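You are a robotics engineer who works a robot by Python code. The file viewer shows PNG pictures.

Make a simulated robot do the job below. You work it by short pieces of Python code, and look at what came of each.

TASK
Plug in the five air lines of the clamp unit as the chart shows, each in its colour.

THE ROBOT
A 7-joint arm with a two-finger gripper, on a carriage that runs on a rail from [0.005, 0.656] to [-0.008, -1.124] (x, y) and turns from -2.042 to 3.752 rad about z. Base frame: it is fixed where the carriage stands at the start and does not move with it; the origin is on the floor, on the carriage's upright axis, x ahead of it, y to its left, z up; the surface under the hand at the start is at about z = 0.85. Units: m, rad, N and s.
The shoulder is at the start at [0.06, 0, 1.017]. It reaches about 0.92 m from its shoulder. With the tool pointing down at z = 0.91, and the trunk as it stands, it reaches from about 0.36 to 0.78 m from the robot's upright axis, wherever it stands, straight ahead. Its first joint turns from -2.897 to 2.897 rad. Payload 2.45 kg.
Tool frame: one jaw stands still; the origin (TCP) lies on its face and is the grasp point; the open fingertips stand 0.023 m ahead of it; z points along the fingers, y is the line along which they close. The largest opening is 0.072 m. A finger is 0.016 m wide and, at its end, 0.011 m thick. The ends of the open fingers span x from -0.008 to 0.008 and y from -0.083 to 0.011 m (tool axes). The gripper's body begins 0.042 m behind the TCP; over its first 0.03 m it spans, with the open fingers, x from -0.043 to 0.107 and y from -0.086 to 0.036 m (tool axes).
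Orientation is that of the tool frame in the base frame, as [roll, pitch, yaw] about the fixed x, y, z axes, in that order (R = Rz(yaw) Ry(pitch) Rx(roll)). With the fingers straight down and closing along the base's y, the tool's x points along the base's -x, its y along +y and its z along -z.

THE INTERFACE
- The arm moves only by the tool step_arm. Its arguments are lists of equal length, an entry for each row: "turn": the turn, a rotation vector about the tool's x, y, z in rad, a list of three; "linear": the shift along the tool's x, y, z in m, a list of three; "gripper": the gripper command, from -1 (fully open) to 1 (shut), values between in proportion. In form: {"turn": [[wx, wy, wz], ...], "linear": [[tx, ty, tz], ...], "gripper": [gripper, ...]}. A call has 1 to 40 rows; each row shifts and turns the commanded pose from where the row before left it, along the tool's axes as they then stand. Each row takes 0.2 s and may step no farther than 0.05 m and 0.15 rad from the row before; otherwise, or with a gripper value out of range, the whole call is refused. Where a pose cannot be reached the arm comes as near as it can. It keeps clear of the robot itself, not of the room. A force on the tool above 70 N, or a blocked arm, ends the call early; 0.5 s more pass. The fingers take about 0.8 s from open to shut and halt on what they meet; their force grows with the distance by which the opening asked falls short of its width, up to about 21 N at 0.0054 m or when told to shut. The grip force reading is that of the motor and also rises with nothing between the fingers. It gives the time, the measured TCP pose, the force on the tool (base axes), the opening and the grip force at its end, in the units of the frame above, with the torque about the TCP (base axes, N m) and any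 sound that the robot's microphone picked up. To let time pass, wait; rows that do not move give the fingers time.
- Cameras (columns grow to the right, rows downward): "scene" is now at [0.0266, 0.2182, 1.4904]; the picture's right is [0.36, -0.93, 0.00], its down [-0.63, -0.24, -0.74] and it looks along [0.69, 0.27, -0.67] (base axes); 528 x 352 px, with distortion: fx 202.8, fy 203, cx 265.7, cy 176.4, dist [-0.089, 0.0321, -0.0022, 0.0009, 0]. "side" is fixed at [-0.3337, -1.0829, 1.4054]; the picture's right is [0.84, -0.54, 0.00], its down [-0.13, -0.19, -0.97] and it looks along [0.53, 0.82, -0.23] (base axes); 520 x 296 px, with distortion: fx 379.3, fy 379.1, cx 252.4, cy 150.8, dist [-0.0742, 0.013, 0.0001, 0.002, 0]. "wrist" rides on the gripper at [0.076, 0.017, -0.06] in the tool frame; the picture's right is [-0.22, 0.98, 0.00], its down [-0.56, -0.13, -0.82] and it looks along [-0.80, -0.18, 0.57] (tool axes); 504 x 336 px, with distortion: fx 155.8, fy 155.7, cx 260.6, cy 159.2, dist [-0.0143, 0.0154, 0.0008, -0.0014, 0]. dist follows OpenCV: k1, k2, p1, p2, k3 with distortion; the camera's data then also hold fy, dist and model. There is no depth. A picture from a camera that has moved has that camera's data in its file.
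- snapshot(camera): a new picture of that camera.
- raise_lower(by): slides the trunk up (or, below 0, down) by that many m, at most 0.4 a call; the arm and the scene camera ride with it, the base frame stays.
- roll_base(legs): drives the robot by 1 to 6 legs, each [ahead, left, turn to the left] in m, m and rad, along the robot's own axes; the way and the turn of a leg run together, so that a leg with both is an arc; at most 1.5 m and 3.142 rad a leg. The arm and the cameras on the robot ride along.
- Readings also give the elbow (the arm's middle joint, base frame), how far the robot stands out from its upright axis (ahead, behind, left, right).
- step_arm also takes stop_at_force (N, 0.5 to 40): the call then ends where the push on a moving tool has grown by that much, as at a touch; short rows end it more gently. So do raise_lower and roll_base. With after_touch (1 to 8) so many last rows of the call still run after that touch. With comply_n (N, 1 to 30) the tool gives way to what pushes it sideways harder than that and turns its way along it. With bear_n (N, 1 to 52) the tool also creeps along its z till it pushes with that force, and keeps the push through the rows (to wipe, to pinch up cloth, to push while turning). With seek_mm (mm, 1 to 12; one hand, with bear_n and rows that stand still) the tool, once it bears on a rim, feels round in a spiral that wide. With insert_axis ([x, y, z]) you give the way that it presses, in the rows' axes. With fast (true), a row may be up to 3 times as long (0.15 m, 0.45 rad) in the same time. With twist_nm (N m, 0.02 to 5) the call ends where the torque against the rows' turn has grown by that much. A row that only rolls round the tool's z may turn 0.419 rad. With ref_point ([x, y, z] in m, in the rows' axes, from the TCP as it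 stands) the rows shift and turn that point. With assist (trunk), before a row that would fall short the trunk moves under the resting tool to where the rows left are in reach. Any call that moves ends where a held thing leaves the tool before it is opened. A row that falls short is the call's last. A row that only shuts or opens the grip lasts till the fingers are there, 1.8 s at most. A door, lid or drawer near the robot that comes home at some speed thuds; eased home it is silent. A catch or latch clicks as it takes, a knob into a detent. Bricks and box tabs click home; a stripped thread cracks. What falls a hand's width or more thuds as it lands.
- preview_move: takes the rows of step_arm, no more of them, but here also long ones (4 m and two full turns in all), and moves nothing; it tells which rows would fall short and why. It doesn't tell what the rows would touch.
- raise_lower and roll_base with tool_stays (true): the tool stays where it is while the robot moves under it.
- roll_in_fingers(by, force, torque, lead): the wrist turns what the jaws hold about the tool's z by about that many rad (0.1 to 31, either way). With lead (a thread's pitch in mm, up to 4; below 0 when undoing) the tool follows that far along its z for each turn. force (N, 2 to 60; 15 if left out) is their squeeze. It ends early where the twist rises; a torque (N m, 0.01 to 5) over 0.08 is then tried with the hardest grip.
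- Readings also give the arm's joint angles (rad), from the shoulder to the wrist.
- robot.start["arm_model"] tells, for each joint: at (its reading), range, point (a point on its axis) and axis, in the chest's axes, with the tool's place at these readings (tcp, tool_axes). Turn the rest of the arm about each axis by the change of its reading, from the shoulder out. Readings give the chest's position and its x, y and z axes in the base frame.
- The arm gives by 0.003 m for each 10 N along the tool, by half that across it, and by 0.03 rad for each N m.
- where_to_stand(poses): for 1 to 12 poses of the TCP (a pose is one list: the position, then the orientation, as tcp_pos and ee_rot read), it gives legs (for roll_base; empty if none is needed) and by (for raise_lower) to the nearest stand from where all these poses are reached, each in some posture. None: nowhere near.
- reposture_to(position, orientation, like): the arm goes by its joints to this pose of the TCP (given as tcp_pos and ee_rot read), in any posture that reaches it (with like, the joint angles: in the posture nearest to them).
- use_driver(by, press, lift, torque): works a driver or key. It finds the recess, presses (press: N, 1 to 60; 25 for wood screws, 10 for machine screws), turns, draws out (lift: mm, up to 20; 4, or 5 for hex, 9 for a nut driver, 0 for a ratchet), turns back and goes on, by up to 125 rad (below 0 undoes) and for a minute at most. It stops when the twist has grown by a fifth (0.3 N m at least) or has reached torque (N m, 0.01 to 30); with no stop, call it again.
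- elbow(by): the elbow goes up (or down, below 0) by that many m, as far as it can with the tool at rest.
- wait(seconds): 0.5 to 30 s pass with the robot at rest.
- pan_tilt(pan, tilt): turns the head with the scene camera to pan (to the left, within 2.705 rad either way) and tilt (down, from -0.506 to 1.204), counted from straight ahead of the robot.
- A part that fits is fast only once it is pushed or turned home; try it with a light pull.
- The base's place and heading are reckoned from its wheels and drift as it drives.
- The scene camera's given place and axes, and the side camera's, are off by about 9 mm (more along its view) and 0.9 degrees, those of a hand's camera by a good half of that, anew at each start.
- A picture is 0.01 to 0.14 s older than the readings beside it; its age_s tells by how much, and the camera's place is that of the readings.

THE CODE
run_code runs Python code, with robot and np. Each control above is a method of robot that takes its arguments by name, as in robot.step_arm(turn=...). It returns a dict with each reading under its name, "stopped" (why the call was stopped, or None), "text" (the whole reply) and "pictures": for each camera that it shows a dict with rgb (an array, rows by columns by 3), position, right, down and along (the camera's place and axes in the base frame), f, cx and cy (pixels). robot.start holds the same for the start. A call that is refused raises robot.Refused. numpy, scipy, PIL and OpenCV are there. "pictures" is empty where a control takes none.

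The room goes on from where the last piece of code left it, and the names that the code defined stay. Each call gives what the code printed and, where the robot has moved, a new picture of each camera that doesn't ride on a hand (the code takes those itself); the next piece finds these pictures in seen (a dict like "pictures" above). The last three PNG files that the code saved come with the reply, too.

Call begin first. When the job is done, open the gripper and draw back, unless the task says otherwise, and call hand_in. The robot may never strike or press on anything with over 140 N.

Request:
begin()

```text
The code runs in /workdir/runs/start0.
t: 0.0
tcp_pos: [0.3883, 0.0425, 1.1974]
ee_rot: [-3.141, 0.0, -3.142]
wrist_force: [-0.5, 0.0, -1.3]
ft_torque: [0.03, -0.02, 0.04]
width: 0.0719
finger_force: 0.1
joint angles: [-0.024, -0.075, 0.096, 1.904, -0.454, 1.564, -0.342]
elbow: [0.0679, 0.0013, 1.4266]
trunk travel left (down, up): [-0.5, 0.09]
robot x, y, heading: [0.0029, 0.0035, -0.001]
stands out: [0.445, 0.228, 0.867, 1.334]
chest position: [-0.0012, 0.0013, 1.017]
chest axes: [[1.0, 0.0, 0.0], [0.0, 1.0, 0.0], [0.0, 0.0, 1.0]]
head pan, tilt: [0.37, 0.738]
at 0 s; pictures: scene, side
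```

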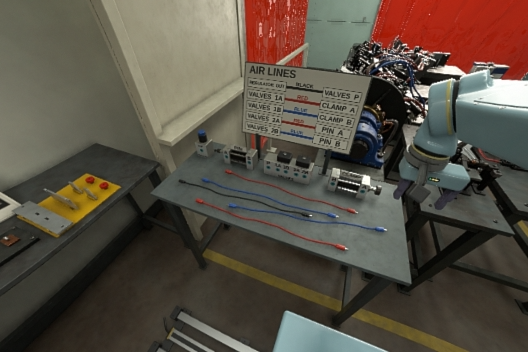

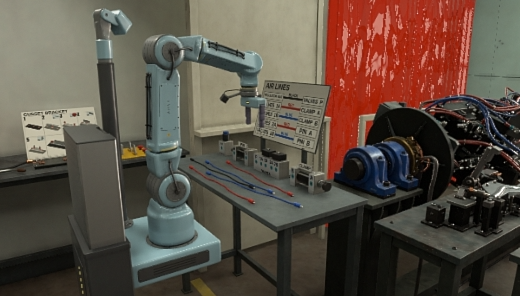

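```python
import numpy as np, cv2
from PIL import Image
print(robot.start.keys())
print(robot.start['arm_model'])
for k,v in robot.start['pictures'].items():
    print(k,{a:(b if a!='rgb' else b.shape) for a,b in v.items()})
def save(p,name,s=3,box=None):
    im=p['rgb'] if isinstance(p,dict) else p
    im=np.asarray(im).astype(np.uint8)
    if box: im=im[box[1]:box[3],box[0]:box[2]]
    im=cv2.resize(im,None,fx=s,fy=s,interpolation=cv2.INTER_CUBIC)
    Image.fromarray(im).save(name)
save(robot.start['pictures']['scene'],'a.png',5,(140,50,430,290))
r=robot.snapshot(camera='wrist')
print(r.keys(), r['text'])
save(r['pictures']['wrist'],'b.png',3)
print({a:(b if a!='rgb' else b.shape) for a,b in r['pictures']['wrist'].items()})
```

```text
dict_keys(['stopped', 'text', 't', 'tcp_pos', 'ee_rot', 'wrist_force', 'ft_torque', 'width', 'finger_force', 'joint angles', 'elbow', 'trunk travel left (down, up)', 'robot x, y, heading', 'stands out', 'chest position', 'chest axes', 'head pan, tilt', 'pictures', 'arm_model'])
{'at': [-0.02478, -0.07487, 0.09512, 1.90346, -0.45309, 1.56364, -0.34278], 'range': [[-2.86234, 2.86234], [-1.46608, 2.05949], [-2.56563, 2.56563], [0.03491, 2.56563], [-2.86234, 2.86234], [-2.86234, 2.86234], [-3.00197, 3.00197]], 'point': [[0.06, 0.0, -0.1684], [0.06, 0.0, 0.0], [0.0509, -0.0002, 0.1214], [0.0676, 0.0038, 0.4076], [0.1768, 0.017, 0.4181], [0.3884, 0.0421, 0.3619], [0.3885, 0.0421, 0.2919]], 'axis': [[0.0, 0.0, -1.0], [-0.0248, 0.9997, 0.0], [-0.0747, -0.0018, 0.9972], [-0.1193, 0.9928, -0.0071], [0.9602, 0.1136, -0.2553], [0.2916, 0.8156, -0.4998], [0.0002, 0.0004, -1.0]], 'slides': [False, False, False, False, False, False, False], 'tcp': [0.3885, 0.0422, 0.1803], 'tool_axes': [[-1.0, 0.0004, -0.0002], [0.0004, 1.0, 0.0004], [0.0002, 0.0004,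 -1.0]]}
scene {'position': array([0.0266, 0.2182, 1.4904]), 'right': array([ 0.3611, -0.9325,  0.    ]), 'down': array([-0.6273, -0.2429, -0.7399]), 'along': array([ 0.69  ,  0.2672, -0.6727]), 'f': 202.8, 'cx': 265.7, 'cy': 176.4, 'fy': 203.0, 'dist': array([-0.089 ,  0.0321, -0.0022,  0.0009,  0.    ]), 'model': 'radial', 'age_s': 0.021, 'rgb': (352, 528, 3)}
wrist {'position': array([0.3116, 0.0585, 1.2561]), 'right': array([2.181e-01, 9.759e-01, 3.000e-04]), 'down': array([ 0.5601, -0.1254,  0.8189]), 'along': array([ 0.7992, -0.1785, -0.574 ]), 'f': 155.8, 'cx': 260.6, 'cy': 159.2, 'fy': 155.7, 'dist': array([-0.0143,  0.0154,  0.0008, -0.0014,  0.    ]), 'model': 'radial', 'age_s': 0.043, 'rgb': (336, 504, 3)}
side {'position': array([-0.3337, -1.0829,  1.4054]), 'right': array([ 0.8395, -0.5433,  0.    ]), 'down': array([-0.1252, -0.1934, -0.9731]), 'along': array([ 0.5287,  0.8169, -0.2304]), 'f': 379.3, 'cx': 252.4, 'cy': 150.8, 'fy': 379.1, 'dist': array([-0.0742,  0.013 ,  0.0001,  0.002 ,  0.    ]), 'model': 'radial', 'age_s': 0.045, 'rgb': (296, 520, 3)}
dict_keys(['stopped', 'text', 'taken', 'pictures']) taken
{'position': array([0.3116, 0.0585, 1.2561]), 'right': array([2.181e-01, 9.759e-01, 3.000e-04]), 'down': array([ 0.5601, -0.1254,  0.8189]), 'along': array([ 0.7992, -0.1785, -0.574 ]), 'f': 155.8, 'cx': 260.6, 'cy': 159.2, 'fy': 155.7, 'dist': array([-0.0143,  0.0154,  0.0008, -0.0014,  0.    ]), 'model': 'radial', 'age_s': 0.043, 'rgb': (336, 504, 3)}
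at 0 s; pictures: a.png, b.png
```

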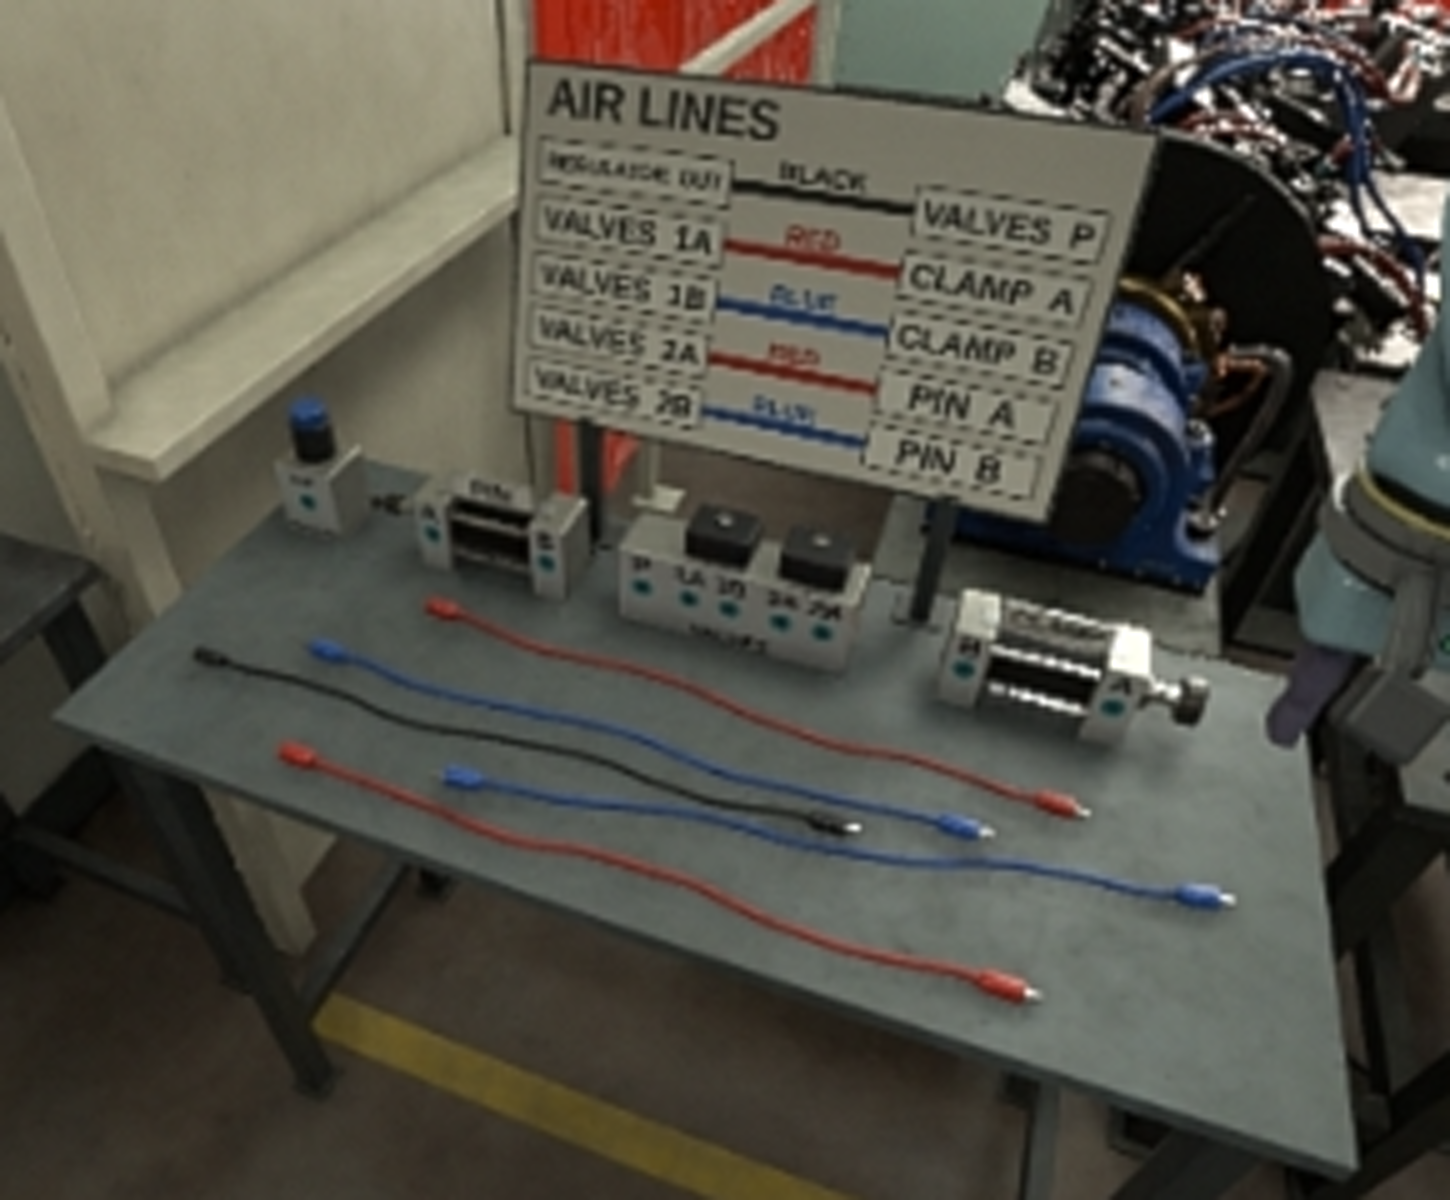

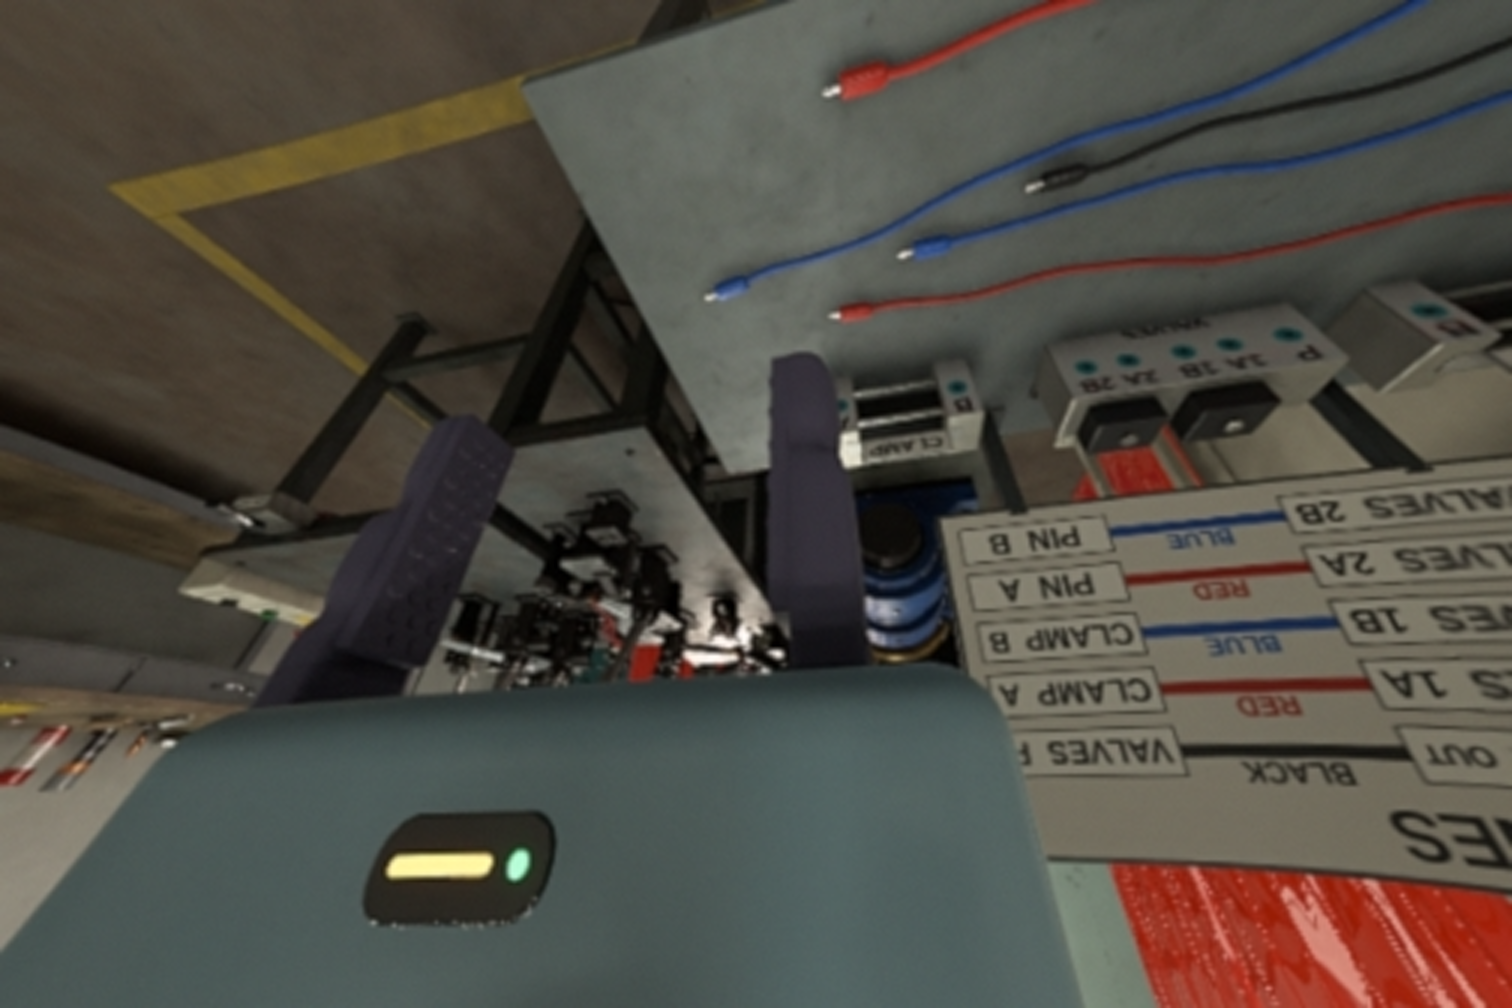

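```python
from scipy.spatial.transform import Rotation as Rot
def K(p): return np.array([[p['f'],0,p['cx']],[0,p['fy'],p['cy']],[0,0,1.]])
def camR(p): return np.stack([p['right'],p['down'],p['along']],1)
def ray(p,uv):
    n=cv2.undistortPointsIter(np.array(uv,float).reshape(1,1,2),K(p),np.array(p['dist']),None,None,(3,100,1e-10)).ravel()
    d=camR(p)@np.array([n[0],n[1],1]); return np.array(p['position']),d/np.linalg.norm(d)
def onz(p,uv,z):
    o,d=ray(p,uv); return o+d*(z-o[2])/d[2]
def proj(p,X):
    X=np.atleast_2d(X); Xc=(X-p['position'])@camR(p)
    uv,_=cv2.projectPoints(Xc.astype(float),np.zeros(3),np.zeros(3),K(p),np.array(p['dist'],float))
    return uv.reshape(-1,2)
def tri(obs):
    A=np.zeros((3,3));b=np.zeros(3)
    for p,uv in obs:
        o,d=ray(p,uv);M=np.eye(3)-np.outer(d,d);A+=M;b+=M@o
    X=np.linalg.solve(A,b)
    return X,[np.round(proj(p,X)[0]-uv,1) for p,uv in obs]
np.set_printoptions(precision=4,suppress=True,linewidth=150)
S=robot.start['pictures']['scene'];W=r['pictures']['wrist']
def s5(x,y): return (140+(x+.5)/5-.5,50+(y+.5)/5-.5)
def w3(x,y): return ((x+.5)/3-.5,(y+.5)/3-.5)
pairs={'red1':((1005,985),(862,80)),'blue1':((1198,896),(731,288)),'black':((826,823),(1063,177)),'blue2':((958,826),(931,247)),'red2':((1055,803),(856,313)),
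'clampB':((963,668),(957,387)),'2B':((822,632),(1086,367)),'2A':((779,621),(1128,360)),'1B':((728,608),(1184,351)),'1A':((688,598),(1229,344)),'P':((641,585),(1288,334)),'pinB':((546,563),(1430,311)),'corner':((1355,1170),(524,84))}
for k,(a,b) in pairs.items(): print(k,tri([(S,s5(*a)),(W,w3(*b))]))
for k,a in {'red1L':(297,754),'blue1L':(462,776),'blackL':(210,657),'blue2L':(326,650),'red2L':(442,607),'cornerL':(55,716),'back':(1280,680)}.items(): print(k,onz(S,s5(*a),0.857))
for k,a in {'reg':(308,500),'pinA':(432,533),'clampA':(1112,707)}.items(): print(k,onz(S,s5(*a),0.895))
```

```text
red1 (array([0.4282, 0.0958, 0.8589]), [array([1.8, 2.2]), array([3.9, 2.5])])
blue1 (array([ 0.5634, -0.0394,  0.8449]), [array([2.4, 1.7]), array([3.3, 0.9])])
black (array([0.5299, 0.2469, 0.8443]), [array([0.4, 1.8]), array([1.6, 2.6])])
blue2 (array([0.5712, 0.1469, 0.8356]), [array([0.6, 1.8]), array([1.6, 2.1])])
red2 (array([0.6374, 0.0719, 0.8209]), [array([0.5, 1.5]), array([1.3, 1.5])])
clampB (array([0.7302, 0.1732, 0.8621]), [array([-0.1,  0.9]), array([0.3, 1.1])])
2B (array([0.7126, 0.3003, 0.8786]), [array([-0.1,  0.9]), array([0.2, 1.3])])
2A (array([0.7116, 0.34  , 0.8794]), [array([-0.1,  1. ]), array([0.3, 1.4])])
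1B (array([0.7062, 0.387 , 0.8844]), [array([-0.2,  1. ]), array([0.3, 1.5])])
1A (array([0.7056, 0.4253, 0.885 ]), [array([-0.2,  1. ]), array([0.3, 1.6])])
P (array([0.7031, 0.4706, 0.8877]), [array([-0.2,  1.2]), array([0.3, 1.9])])
pinB (array([0.6976, 0.5645, 0.8921]), [array([-0.2,  1. ]), array([0.2, 1.8])])
corner (array([ 0.3741, -0.1164,  0.8738]), [array([3.5, 0.7]), array([ 4.5, -1.1])])
red1L [0.438  0.6745 0.857 ]
blue1L [0.468  0.5352 0.857 ]
blackL [0.5068 0.819  0.857 ]
blue2L [0.5544 0.7232 0.857 ]
red2L [0.6467 0.6524 0.857 ]
cornerL [0.394  0.9008 0.857 ]
back [ 0.8306 -0.1048  0.857 ]
reg [0.7083 0.8396 0.895 ]
pinA [0.7043 0.6903 0.895 ]
clampA [0.6965 0.0529 0.895 ]
at 0 s; pictures: none, as the robot has not moved
```

```python
import time,pickle
st={'r':robot.start,'g':-1.0}
def pose(r=None):
    r=r or st['r']
    return np.array(r['tcp_pos']),Rot.from_euler('xyz',r['ee_rot']).as_matrix()
R0=np.diag([-1.,1,-1])
def ori(yaw=0,tilt=0,roll=0):
    # yaw: heading of the tool's -x (deg); tilt>0: hand leans back (fingers point forward)
    return Rot.from_euler('z',yaw,degrees=True).as_matrix()@Rot.from_euler('x',roll,degrees=True).as_matrix()@Rot.from_euler('y',-tilt,degrees=True).as_matrix()@R0
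def gcmd(w): return float(np.clip(1-2*w/0.072,-1,1))
def rows_to(p0,Ra,p1,Rb,ds=0.03,dr=0.1,n=None):
    rv=Rot.from_matrix(Ra.T@Rb).as_rotvec()
    n=n or max(1,int(np.ceil(max(np.linalg.norm(p1-p0)/ds,np.linalg.norm(rv)/dr))))
    T=[];L=[];Rc=Ra.copy()
    for i in range(n):
        L.append((Rc.T@(p1-p0)/n).tolist());T.append((rv/n).tolist());Rc=Rc@Rot.from_rotvec(rv/n).as_matrix()
    return T,L
def brief(r):
    p,R=pose(r)
    s=f"t={r['t']} p={p} rot={np.round(np.degrees(Rot.from_matrix(R@R0.T).as_euler('xyz')),2)} F={r['wrist_force']} T={r['ft_torque']} w={r['width']} ff={r['finger_force']} stop={r['stopped']}"
    ex={k:v for k,v in r.items() if k not in robot.start and k not in('pictures',)}
    return s+(' '+str(ex) if ex else '')
def step(T,L,g=None,**kw):
    if g is not None: st['g']=g
    r=robot.step_arm(turn=T,linear=L,gripper=[st['g']]*len(T),**kw); st['r']=r; return r
def move(p1,Rb=None,g=None,ds=0.03,dr=0.1,v=True,**kw):
    p0,Ra=pose(); Rb=Ra if Rb is None else Rb
    T,L=rows_to(p0,Ra,np.array(p1,float),Rb,ds,dr)
    for i in range(0,len(T),40):
        r=step(T[i:i+40],L[i:i+40],g,**kw)
        if r['stopped']: break
    if v: print(brief(r))
    return r
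shots=[]
def shot(name=None,s=3,cam='wrist',box=None,flip=True):
    p=robot.snapshot(camera=cam)['pictures'][cam]
    p=dict(p);p['tcp'],p['R']=pose();p['cam']=cam;p['base']=st['r']['robot x, y, heading'];p['id']=len(shots)
    shots.append(p)
    if name: save(p,name,s,box)
    return p
r=robot.roll_base(legs=[[0,0.35,0]]);st['r']=r;print(r['text'])
r=move([0.45,0.39,1.12],ori(0,0))
print(r['text'])
shot('a.png')
```

```text
t: 2.4
tcp_pos: [0.3899, 0.3855, 1.196]
ee_rot: [-3.141, 0.0, 3.14]
wrist_force: [-0.2, -0.2, 0.0]
ft_torque: [0.04, 0.01, 0.01]
width: 0.0719
finger_force: 0.0
joint angles: [-0.024, -0.075, 0.094, 1.904, -0.454, 1.564, -0.342]
elbow: [0.0696, 0.3495, 1.4251]
trunk travel left (down, up): [-0.5, 0.09]
robot x, y, heading: [0.0012, 0.3418, -0.0]
stands out: [0.445, 0.228, 0.523, 1.678]
chest position: [0.001, 0.3443, 1.0167]
chest axes: [[1.0, -0.0016, -0.0002], [0.0016, 1.0, 0.0001], [0.0002, -0.0001, 1.0]]
head pan, tilt: [0.37, 0.738]
t=3.6 p=[0.4508 0.3909 1.1215] rot=[-0.03  0.   -0.09] F=[-0.4, 0.0, -0.1] T=[0.0, 0.0, 0.0] w=0.0719 ff=0.0 stop=None {"joints allow a turn about the tool's z of": [3.316, -2.793]}
t: 3.6
tcp_pos: [0.4508, 0.3909, 1.1215]
ee_rot: [-3.141, 0.0, 3.14]
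wrist_force: [-0.4, 0.0, -0.1]
ft_torque: [0.0, 0.0, 0.0]
width: 0.0719
finger_force: 0.0
joint angles: [-0.03, 0.119, 0.098, 1.923, -0.375, 1.297, -0.229]
elbow: [0.1482, 0.3508, 1.4184]
joints allow a turn about the tool's z of: [3.316, -2.793]
trunk travel left (down, up): [-0.5, 0.09]
robot x, y, heading: [0.0011, 0.3423, -0.0]
stands out: [0.502, 0.228, 0.523, 1.679]
chest position: [0.0024, 0.3439, 1.0173]
chest axes: [[1.0, -0.0015, 0.0001], [0.0015, 1.0, 0.0], [-0.0001, 0.0, 1.0]]
head pan, tilt: [0.37, 0.738]
at 4 s; pictures: scene, side, a.png
```

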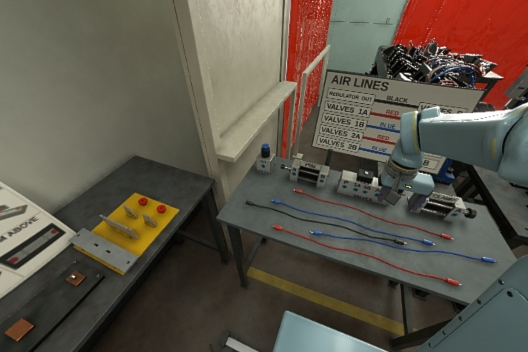

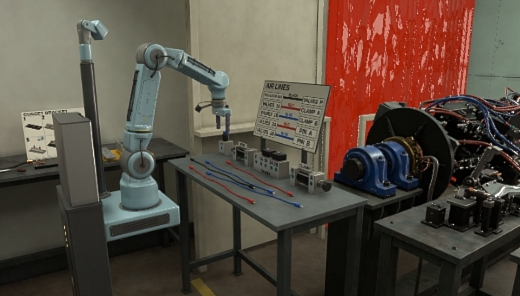

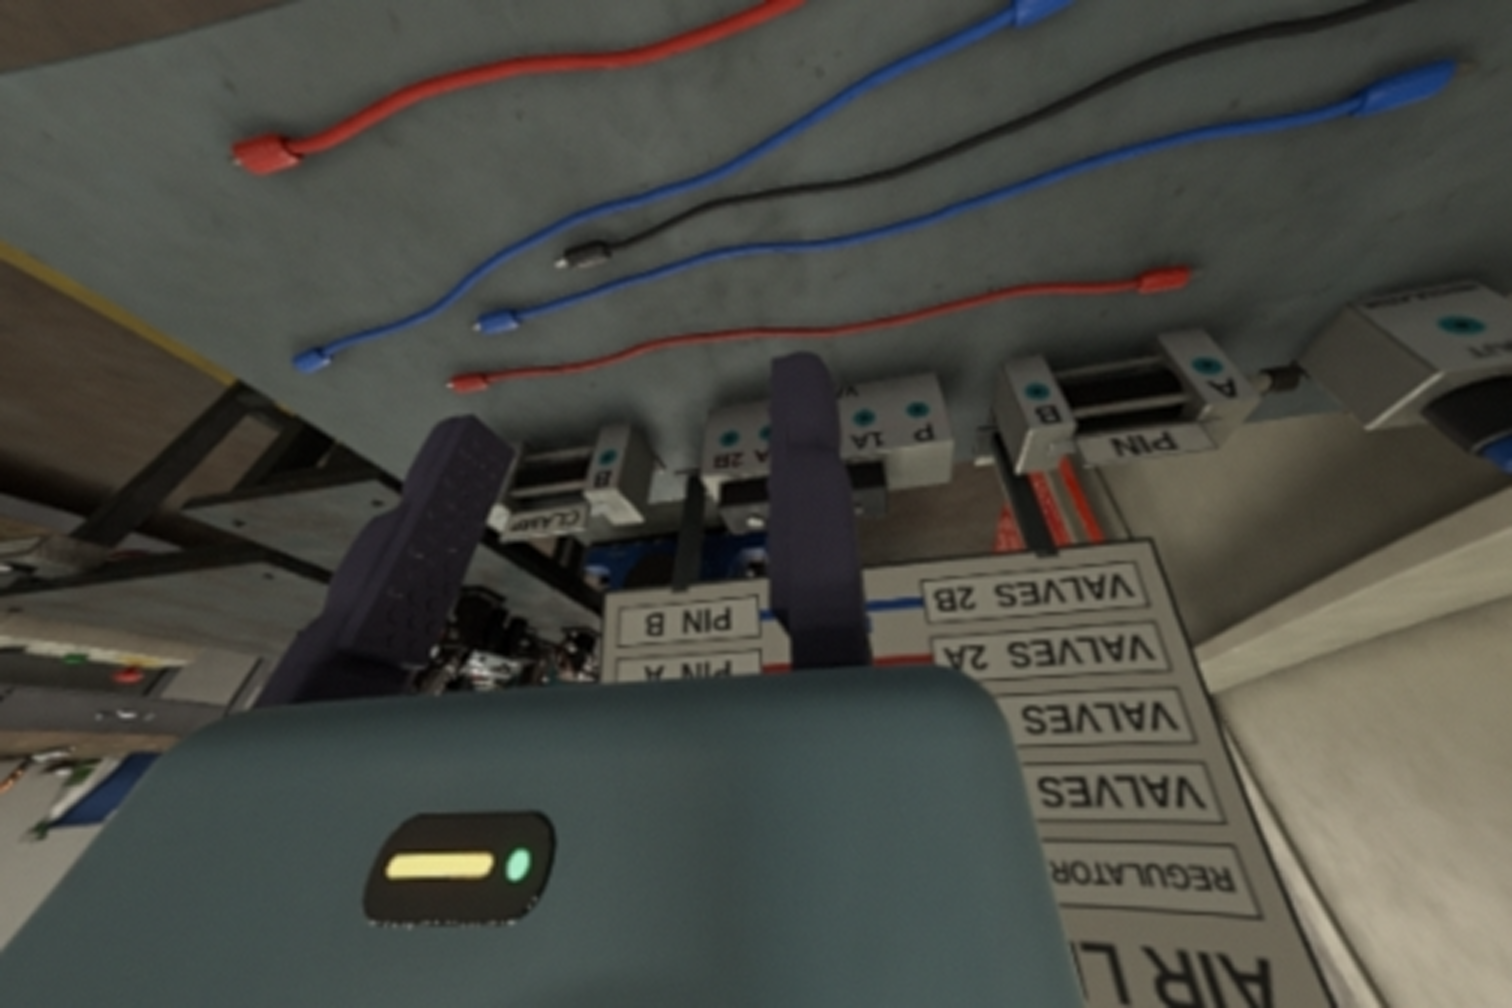

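```python
cal=[]
for P,O in [([0.56,0.43,1.02],(0,0,0)),([0.62,0.36,0.96],(0,0,0)),([0.62,0.44,0.95],(0,10,0))]:
    move(P,ori(*O)); robot.wait(seconds=0.5); 
    cal.append(shot('abc'[len(cal)]+'.png'))
```

```text
t=5.4 p=[0.5592 0.4299 1.0196] rot=[-0.03  0.   -0.09] F=[0.6, 0.2, 0.2] T=[0.0, -0.04, 0.02] w=0.0719 ff=0.1 stop=None {"joints allow a turn about the tool's z of": [5.061, -3.316]}
t=7.2 p=[0.6205 0.3594 0.9604] rot=[ 0.03  0.   -0.09] F=[0.2, -0.4, -0.2] T=[0.01, -0.03, 0.02] w=0.0719 ff=0.1 stop=None {"joints allow a turn about the tool's z of": [5.061, -3.142]}
t=8.7 p=[0.619  0.4409 0.9498] rot=[  0.26 -10.08   0.26] F=[0.6, 0.1, 0.3] T=[0.05, -0.01, -0.01] w=0.0719 ff=0.2 stop=None {"joints allow a turn about the tool's z of": [4.887, -3.491]}
at 9 s; pictures: scene, side, a.png, b.png, c.png
```

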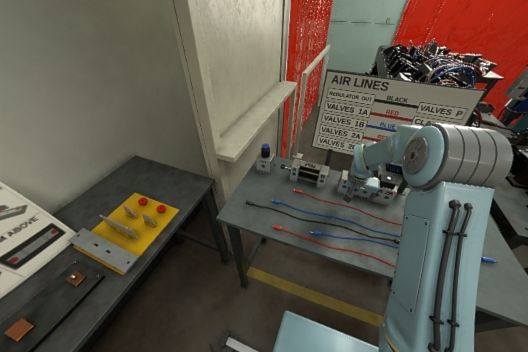

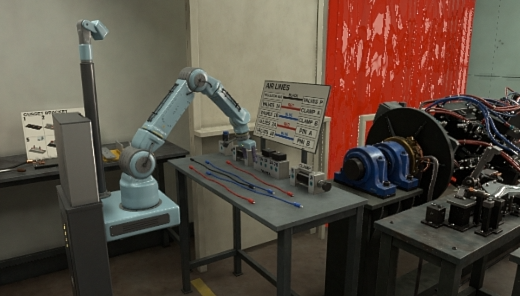

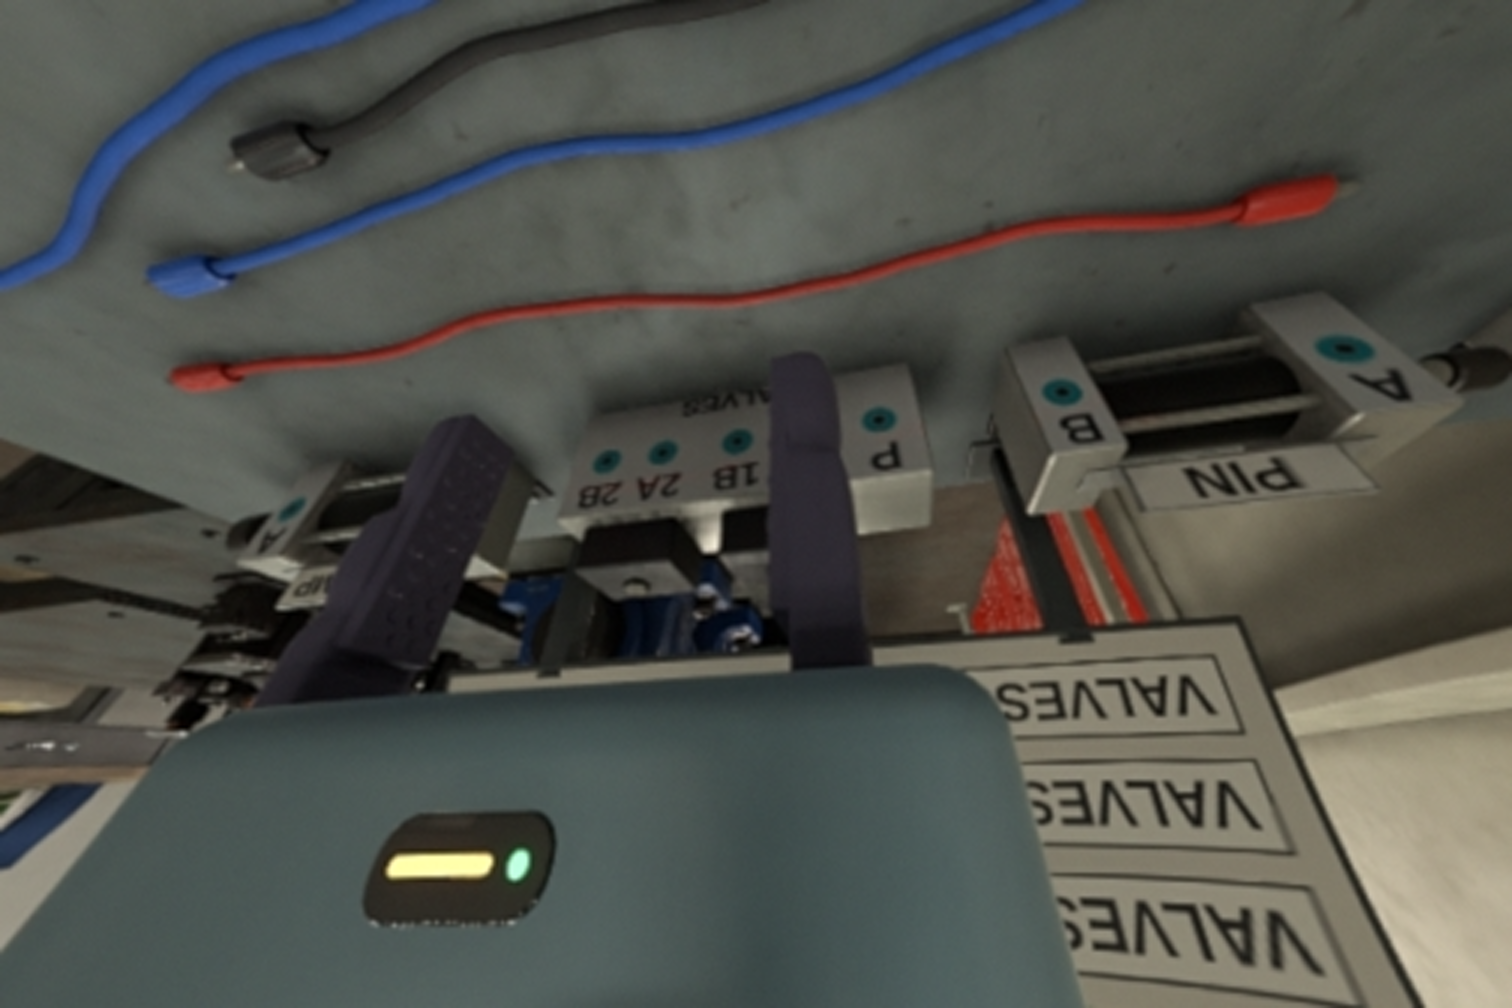

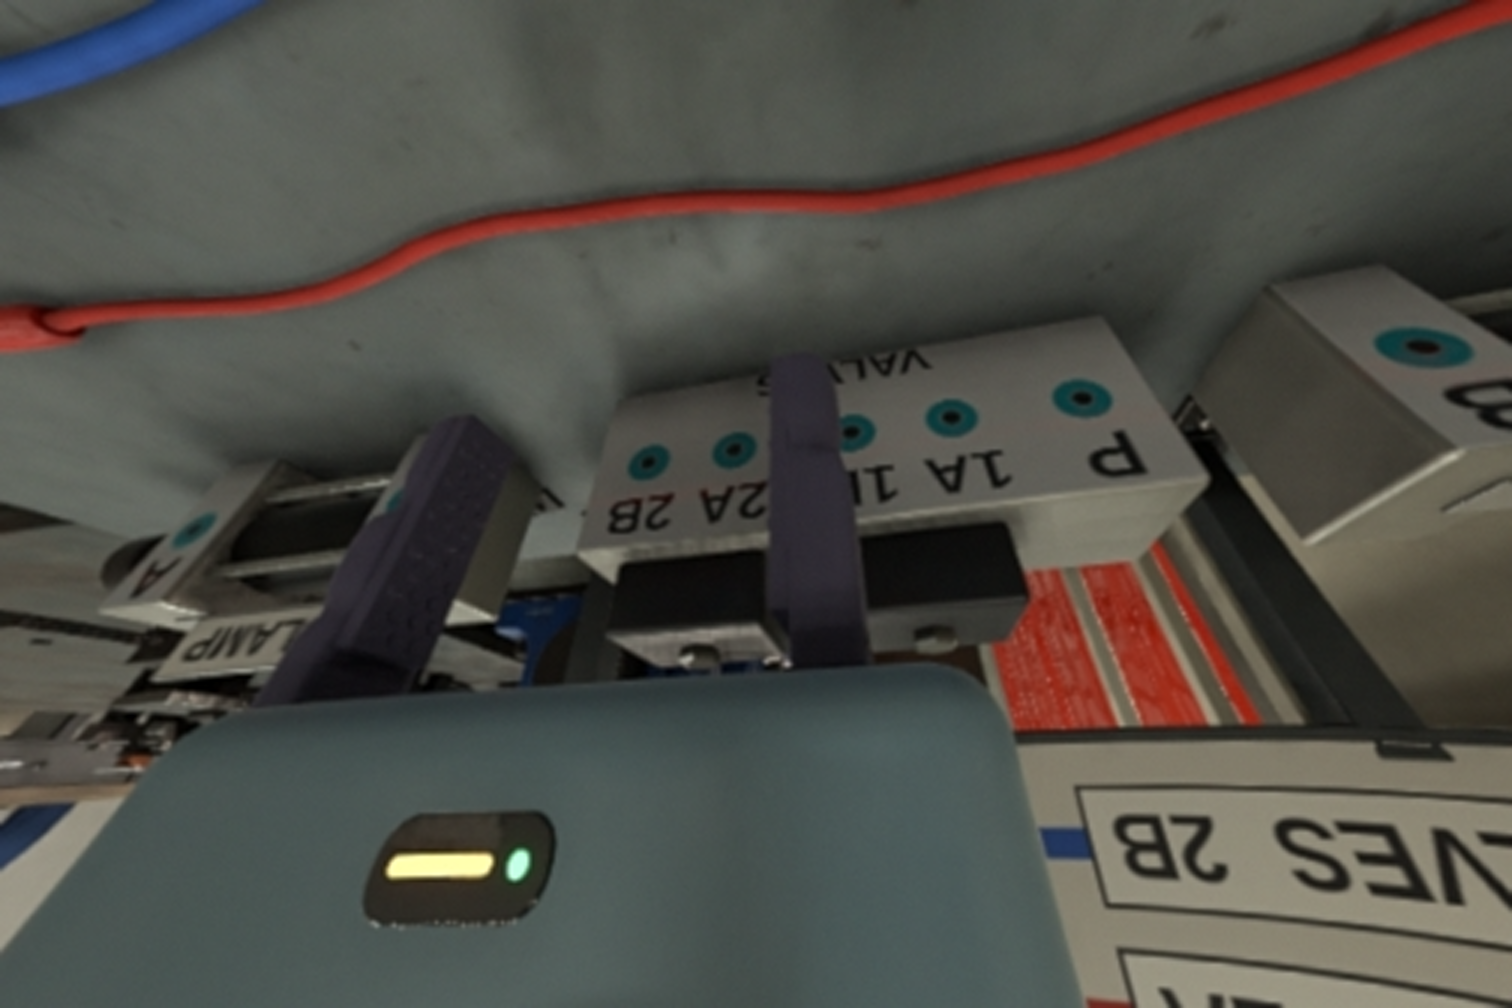

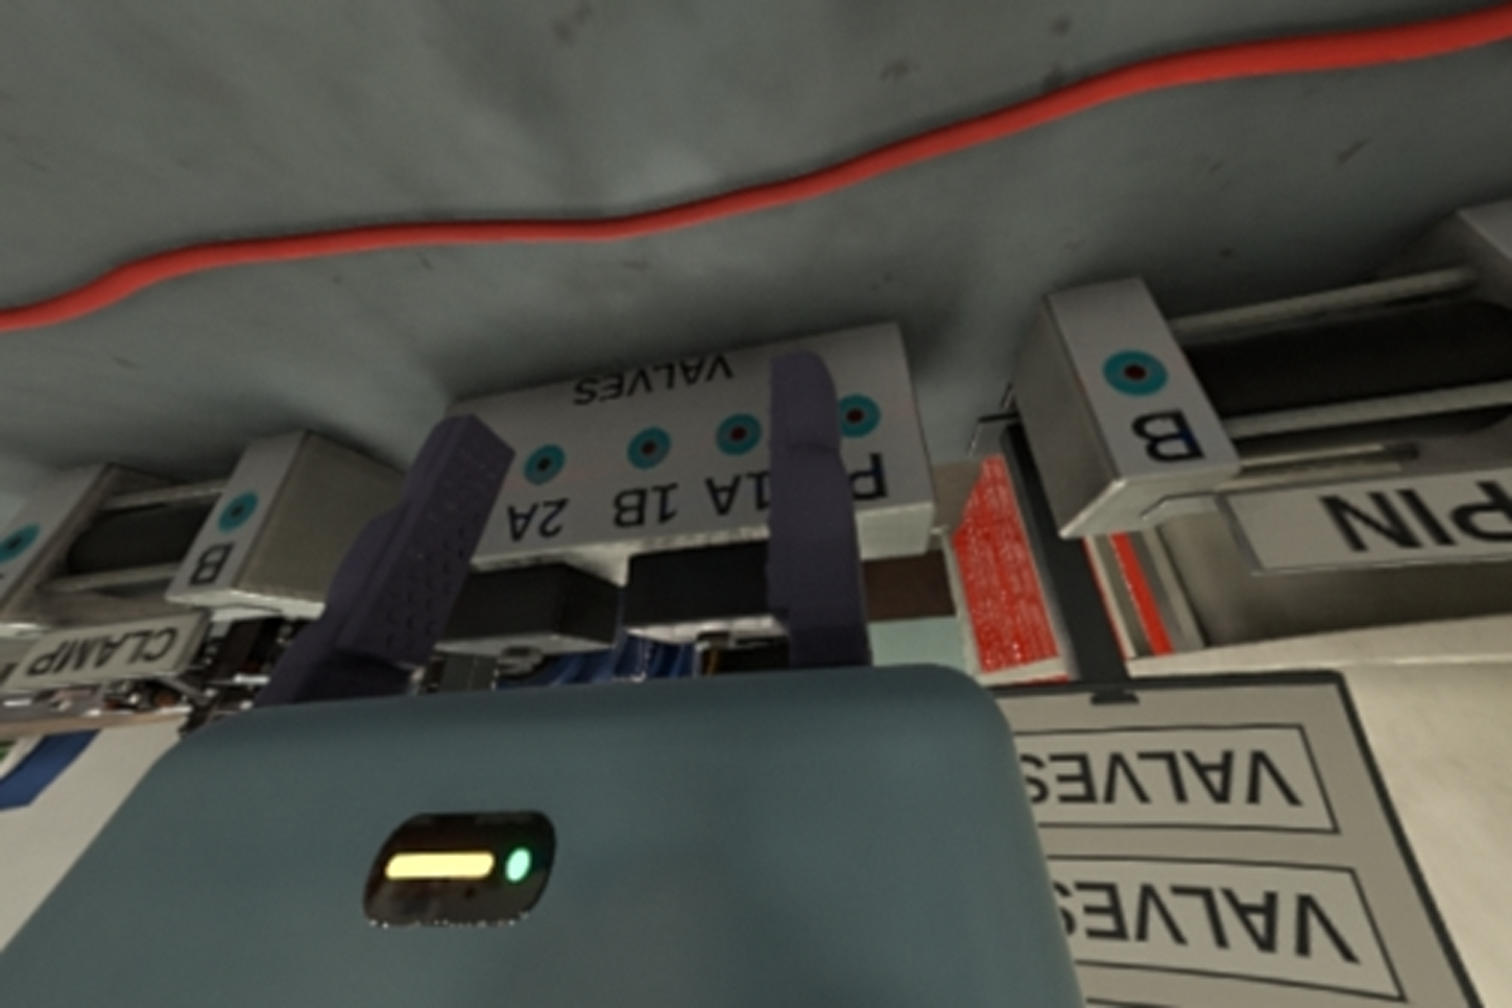

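```python
def wait(s=0.5):
    r=robot.wait(seconds=s); st['r']=r; return r
for P,O in [([0.62,0.47,0.97],(-35,0,0)),([0.60,0.50,0.96],(-60,10,0)),([0.60,0.36,0.97],(35,0,0)),([0.60,0.33,0.96],(60,10,0)),([0.60,0.40,0.98],(0,-20,0)),([0.62,0.38,0.98],(0,25,0)),([0.61,0.38,0.97],(0,0,25)),([0.61,0.42,0.99],(0,0,-25)),([0.65,0.42,0.925],(0,5,0)),([0.65,0.35,0.925],(0,5,0)),([0.62,0.58,0.95],(10,5,0)),([0.62,0.2,0.95],(-10,5,0))]:
    move(P,ori(*O),g=-1); wait(0.5)
    cal.append(shot())
def rings(p,amin=12):
    im=p['rgb'].astype(np.float32)
    r_,g_,b_=im[...,0],im[...,1],im[...,2]
    sc=(np.minimum(g_,b_)-r_)/(np.maximum(g_,b_)+10)
    m=(sc>0.3)&(np.abs(g_-b_)<0.25*np.maximum(g_,b_))&(g_>35)
    n,lab,stt,cen=cv2.connectedComponentsWithStats(m.astype(np.uint8))
    out=[]
    from skimage import measure
    return out
def rings(p,amin=12,U=4):
    im=cv2.resize(p['rgb'].astype(np.float32),None,fx=U,fy=U,interpolation=cv2.INTER_CUBIC)
    r_,g_,b_=im[...,0],im[...,1],im[...,2]
    sc=(np.minimum(g_,b_)-r_)/(np.maximum(g_,b_)+10)
    m=(sc>0.27)&(np.abs(g_-b_)<0.25*np.maximum(g_,b_))&(g_>35)
    cs,_=cv2.findContours(m.astype(np.uint8),cv2.RETR_EXTERNAL,cv2.CHAIN_APPROX_NONE)
    out=[]
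    for c in cs:
        a=cv2.contourArea(c)
        if a<amin*U*U or len(c)<10: continue
        e=cv2.fitEllipse(c)
        pts=c.reshape(-1,2).astype(float)
        th=np.radians(e[2]);Q=np.array([[np.cos(th),np.sin(th)],[-np.sin(th),np.cos(th)]])
        q=(pts-e[0])@Q.T/(np.array(e[1])/2); res=np.std(np.linalg.norm(q,axis=1))
        out.append(dict(uv=(np.array(e[0])+.5)/U-.5,ax=np.array(e[1])/U,res=res,pts=(pts+.5)/U-.5))
    return out
tiles=[]
for p in cal:
    im=np.ascontiguousarray(p['rgb']).copy()
    rs=rings(p)
    for q in rs: cv2.circle(im,tuple(np.round(q['uv']).astype(int)),2,(255,0,0) if q['res']<0.04 else (255,255,0),-1)
    tiles.append(im)
    print([(tuple(np.round(q['uv'],1).tolist()),round(q['res'],3).item()) for q in rs])
tiles.append(np.zeros_like(im))
Image.fromarray(np.vstack([np.hstack(tiles[i:i+4]) for i in range(0,16,4)])).save('a.png')
```

```text
t=11.0 p=[0.621  0.47   0.9694] rot=[ -0.15  -0.4  -35.16] F=[0.4, 1.4, 0.0] T=[-0.01, -0.02, 0.01] w=0.0719 ff=0.1 stop=None {"joints allow a turn about the tool's z of": [4.189, -4.014]}
t=12.9 p=[0.5995 0.501  0.9603] rot=[ -0.09  -9.8  -60.19] F=[-0.2, 0.1, 0.8] T=[0.01, 0.02, 0.01] w=0.0719 ff=0.0 stop=None {"joints allow a turn about the tool's z of": [3.84, -4.538]}
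t=17.3 p=[0.6005 0.3591 0.9702] rot=[-0.09  0.11 35.04] F=[-0.5, -0.5, -0.3] T=[0.03, 0.01, 0.0] w=0.0719 ff=0.1 stop=None {"joints allow a turn about the tool's z of": [5.76, -2.618]}
t=19.4 p=[0.5997 0.3304 0.9605] rot=[ -0.21 -10.14  60.14] F=[0.9, 0.3, 0.0] T=[0.05, -0.01, 0.01] w=0.0719 ff=0.1 stop=None {"joints allow a turn about the tool's z of": [6.283, -2.269]}
t=23.5 p=[0.6002 0.399  0.9797] rot=[ 0.03 20.11  0.55] F=[0.0, -0.5, 0.2] T=[0.01, -0.02, 0.03] w=0.0719 ff=0.1 stop=None {"joints allow a turn about the tool's z of": [5.061, -2.967]}
t=26.0 p=[0.6201 0.38   0.9791] rot=[ -0.03 -24.81  -0.38] F=[-0.2, -0.3, -0.4] T=[0.02, 0.02, 0.04] w=0.0719 ff=0.0 stop=None {"joints allow a turn about the tool's z of": [4.363, -3.84]}
t=28.2 p=[0.6094 0.3803 0.9701] rot=[25.19  0.    0.09] F=[0.2, -0.2, -0.1] T=[-0.04, 0.01, 0.01] w=0.0719 ff=0.1 stop=None {"joints allow a turn about the tool's z of": [5.236, -3.316]}
t=30.9 p=[0.6122 0.4195 0.9898] rot=[-24.9   -0.29  -0.09] F=[-0.6, -0.5, 0.6] T=[-0.03, 0.01, 0.0] w=0.0719 ff=0.0 stop=None {"joints allow a turn about the tool's z of": [5.061, -3.316]}
t=32.9 p=[0.6487 0.4203 0.9257] rot=[-0.49 -5.1  -0.09] F=[-0.8, 0.3, -0.1] T=[-0.02, -0.02, 0.01] w=0.0719 ff=0.0 stop=None {"joints allow a turn about the tool's z of": [4.887, -3.316]}
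t=34.5 p=[0.6488 0.3494 0.9248] rot=[ 0.26 -4.87  0.49] F=[0.3, 0.3, -0.1] T=[-0.01, 0.0, -0.02] w=0.0719 ff=0.1 stop=None {"joints allow a turn about the tool's z of": [5.061, -3.316]}
t=37.0 p=[0.6225 0.5807 0.9515] rot=[ 0.26 -4.93  9.6 ] F=[0.2, -0.4, 0.5] T=[0.03, 0.0, -0.02] w=0.0719 ff=0.0 stop=None {"joints allow a turn about the tool's z of": [4.712, -3.491]}
t=40.5 p=[0.6218 0.2008 0.9518] rot=[-0.03 -5.1  -9.55] F=[0.3, -0.6, -0.2] T=[0.0, -0.01, -0.03] w=0.0719 ff=0.0 stop=None {"joints allow a turn about the tool's z of": [5.236, -3.142]}
[((97.0, 169.4), 0.085), ((201.9, 153.5), 0.031), ((220.5, 150.5), 0.028), ((245.4, 146.9), 0.023), ((292.5, 139.4), 0.034), ((353.6, 130.3), 0.018), ((447.8, 115.9), 0.02)]
[((64.2, 176.6), 0.143), ((215.9, 153.8), 0.017), ((244.4, 149.7), 0.015), ((284.9, 143.7), 0.288), ((316.7, 138.9), 0.015), ((360.2, 132.3), 0.02), ((474.0, 115.1), 0.028)]
[((5.0, 180.9), 0.126), ((78.9, 170.1), 0.028), ((181.3, 153.2), 0.272), ((215.6, 148.6), 0.252), ((245.8, 144.4), 0.03), ((285.4, 138.3), 0.253), ((377.8, 124.0), 0.016)]
[((221.3, 182.2), 0.073), ((233.2, 174.5), 0.09), ((251.6, 162.7), 0.036), ((297.4, 133.2), 0.015), ((398.2, 68.3), 0.009)]
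[((288.9, 159.8), 0.06), ((301.1, 148.6), 0.043), ((321.3, 129.7), 0.018), ((420.2, 39.3), 0.007)]
[((392.3, 186.7), 0.087), ((344.6, 174.7), 0.26), ((296.5, 163.0), 0.024), ((243.4, 150.1), 0.018), ((206.3, 141.2), 0.013), ((172.7, 133.1), 0.017), ((13.4, 93.7), 0.28)]
[((248.8, 153.0), 0.022), ((227.9, 144.0), 0.019), ((192.4, 128.3), 0.015), ((153.0, 111.4), 0.009)]
[((202.9, 184.0), 0.025), ((227.1, 181.5), 0.028), ((289.4, 175.2), 0.284), ((323.0, 171.7), 0.019), ((408.4, 163.0), 0.022)]
[((41.8, 140.6), 0.021), ((112.6, 127.1), 0.033), ((192.9, 110.0), 0.035), ((221.1, 104.1), 0.025), ((259.6, 96.2), 0.029), ((293.0, 89.4), 0.014), ((336.6, 80.2), 0.016), ((450.8, 54.3), 0.012)]
[((183.5, 188.3), 0.013), ((211.2, 173.9), 0.016), ((244.8, 156.3), 0.023), ((300.2, 127.4), 0.02), ((358.7, 96.9), 0.038), ((430.3, 60.0), 0.069)]
[((450.8, 156.2), 0.01), ((335.9, 138.3), 0.013), ((297.9, 132.2), 0.022), ((242.3, 123.5), 0.019), ((222.5, 120.6), 0.026), ((172.2, 112.5), 0.059)]
[((56.4, 181.0), 0.262), ((179.1, 163.2), 0.267), ((222.0, 158.2), 0.225), ((253.5, 154.2), 0.101), ((310.9, 146.4), 0.014), ((442.5, 128.7), 0.016)]
[((8.9, 187.5), 0.267), ((103.3, 174.3), 0.016), ((207.2, 158.7), 0.252), ((244.4, 154.2), 0.013), ((296.2, 147.4), 0.012), ((341.6, 141.0), 0.011), ((402.9, 132.7), 0.016)]
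[((7.5, 160.9), 0.072), ((43.9, 159.8), 0.016), ((87.3, 157.2), 0.037), ((119.1, 155.7), 0.267), ((238.8, 149.1), 0.03), ((346.3, 143.5), 0.011), ((487.5, 135.6), 0.013)]
[((174.0, 169.3), 0.026), ((250.8, 149.8), 0.268), ((369.0, 120.3), 0.012), ((419.1, 107.5), 0.012), ((495.2, 85.6), 0.235)]
at 41 s; pictures: scene, side
```

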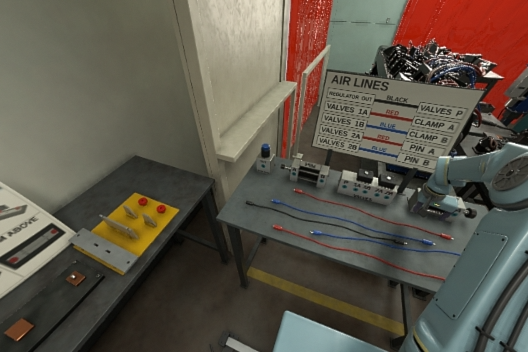

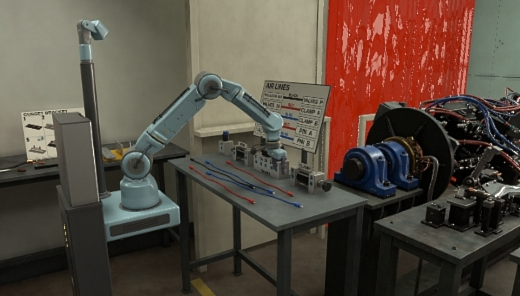

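```python
from scipy.optimize import least_squares
def rings(p,amin=12,U=4):
    im=cv2.resize(p['rgb'].astype(np.float32),None,fx=U,fy=U,interpolation=cv2.INTER_CUBIC)
    r_,g_,b_=im[...,0],im[...,1],im[...,2]
    sc=(np.minimum(g_,b_)-r_)/(np.maximum(g_,b_)+10)
    m=(sc>0.25)&(np.abs(g_-b_)<0.33*np.maximum(g_,b_))&(g_>30)
    cs,_=cv2.findContours(m.astype(np.uint8),cv2.RETR_EXTERNAL,cv2.CHAIN_APPROX_NONE)
    out=[]
    for c in cs:
        a=cv2.contourArea(c)
        if a<amin*U*U or len(c)<10: continue
        e=cv2.fitEllipse(c)
        pts=c.reshape(-1,2).astype(float)
        th=np.radians(e[2]);Q=np.array([[np.cos(th),np.sin(th)],[-np.sin(th),np.cos(th)]])
        q=(pts-e[0])@Q.T/(np.array(e[1])/2); res=np.std(np.linalg.norm(q,axis=1))
        out.append(dict(uv=(np.array(e[0])+.5)/U-.5,ax=np.array(e[1])/U,res=res,pts=(pts+.5)/U-.5))
    return out
ports={'cA':[0.71,0.045,0.89],'cB':[0.71,0.17,0.89],'2B':[0.71,0.30,0.89],'2A':[0.71,0.34,0.89],'1B':[0.71,0.387,0.89],'1A':[0.71,0.425,0.89],'P':[0.71,0.47,0.89],'pB':[0.70,0.565,0.89],'pA':[0.70,0.69,0.89]}
man={'2B':[(0,(201.9,153.5)),(1,(215.9,153.8)),(9,(183.5,188.3))],'2A':[(0,(220.5,150.5)),(1,(244.4,149.7))],'P':[(0,(292.5,139.4)),(1,(360.2,132.3))],'pB':[(0,(353.6,130.3)),(1,(474,115.1)),(2,(377.8,124))]}
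for k,v in man.items(): print(k,tri([(cal[i],uv) for i,uv in v]))
for i,p in enumerate(cal[:15]):
    print(i,{k:np.round(proj(p,np.array(v))[0]).tolist() for k,v in ports.items() if 0<proj(p,np.array(v))[0][0]<504})
```

```text
2B (array([0.704 , 0.2744, 0.8865]), [array([ 0.1, -0.3]), array([-0.3,  0. ]), array([0.4, 0.3])])
2A (array([0.6933, 0.3213, 0.8957]), [array([-0., -0.]), array([0. , 0.1])])
P (array([0.6891, 0.4562, 0.8979]), [array([-0. , -0.1]), array([-0. ,  0.1])])
pB (array([0.6886, 0.5537, 0.8973]), [array([ 0. , -0.3]), array([-0.7, -0.1]), array([0.2, 0.7])])
0 {'cA': [112.0, 169.0], 'cB': [159.0, 162.0], '2B': [215.0, 155.0], '2A': [233.0, 152.0], '1B': [256.0, 149.0], '1A': [276.0, 146.0], 'P': [300.0, 143.0], 'pB': [358.0, 131.0], 'pA': [448.0, 117.0]}
1 {'cA': [91.0, 176.0], 'cB': [155.0, 167.0], '2B': [234.0, 156.0], '2A': [261.0, 152.0], '1B': [296.0, 147.0], '1A': [327.0, 143.0], 'P': [365.0, 138.0], 'pB': [472.0, 117.0]}
2 {'cA': [41.0, 177.0], 'cB': [105.0, 168.0], '2B': [178.0, 158.0], '2A': [203.0, 154.0], '1B': [234.0, 150.0], '1A': [262.0, 146.0], 'P': [296.0, 141.0], 'pB': [382.0, 124.0]}
3 {'cA': [185.0, 209.0], 'cB': [204.0, 197.0], '2B': [235.0, 178.0], '2A': [248.0, 171.0], '1B': [267.0, 159.0], '1A': [286.0, 148.0], 'P': [313.0, 131.0], 'pB': [407.0, 65.0]}
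4 {'cA': [251.0, 197.0], 'cB': [262.0, 188.0], '2B': [280.0, 172.0], '2A': [289.0, 164.0], '1B': [302.0, 153.0], '1A': [315.0, 141.0], 'P': [338.0, 122.0], 'pB': [436.0, 25.0]}
5 {'cB': [56.0, 108.0], '2B': [189.0, 140.0], '2A': [220.0, 148.0], '1B': [251.0, 155.0], '1A': [274.0, 161.0], 'P': [298.0, 167.0], 'pB': [345.0, 175.0], 'pA': [391.0, 186.0]}
6 {'2B': [167.0, 122.0], '2A': [201.0, 136.0], '1B': [230.0, 148.0], '1A': [248.0, 156.0], 'P': [266.0, 163.0], 'pB': [297.0, 174.0], 'pA': [320.0, 184.0]}
7 {'cA': [91.0, 199.0], 'cB': [149.0, 194.0], '2B': [218.0, 187.0], '2A': [242.0, 185.0], '1B': [272.0, 182.0], '1A': [298.0, 180.0], 'P': [330.0, 177.0], 'pB': [410.0, 164.0]}
8 {'cA': [72.0, 138.0], 'cB': [136.0, 126.0], '2B': [213.0, 111.0], '2A': [240.0, 105.0], '1B': [275.0, 99.0], '1A': [305.0, 93.0], 'P': [344.0, 85.0], 'pB': [452.0, 56.0]}
9 {'cB': [114.0, 230.0], '2B': [204.0, 184.0], '2A': [229.0, 170.0], '1B': [258.0, 155.0], '1A': [281.0, 144.0], 'P': [307.0, 130.0], 'pB': [361.0, 98.0], 'pA': [429.0, 63.0]}
10 {'cA': [148.0, 112.0], 'cB': [184.0, 118.0], '2B': [236.0, 127.0], '2A': [256.0, 131.0], '1B': [283.0, 136.0], '1A': [309.0, 140.0], 'P': [344.0, 147.0], 'pB': [454.0, 159.0]}
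11 {'cA': [16.0, 188.0], 'cB': [91.0, 178.0], '2B': [175.0, 167.0], '2A': [205.0, 164.0], '1B': [243.0, 159.0], '1A': [277.0, 155.0], 'P': [321.0, 149.0], 'pB': [439.0, 128.0]}
12 {'cA': [51.0, 184.0], 'cB': [132.0, 173.0], '2B': [230.0, 161.0], '2A': [265.0, 156.0], '1B': [310.0, 150.0], '1A': [349.0, 145.0], 'P': [401.0, 139.0]}
13 {'2B': [53.0, 160.0], '2A': [84.0, 159.0], '1B': [120.0, 157.0], '1A': [148.0, 156.0], 'P': [181.0, 154.0], 'pB': [251.0, 146.0], 'pA': [352.0, 141.0]}
14 {'cA': [191.0, 169.0], 'cB': [264.0, 151.0], '2B': [376.0, 125.0], '2A': [423.0, 114.0], '1B': [499.0, 96.0]}
at 41 s; pictures: none, as the robot has not moved
```

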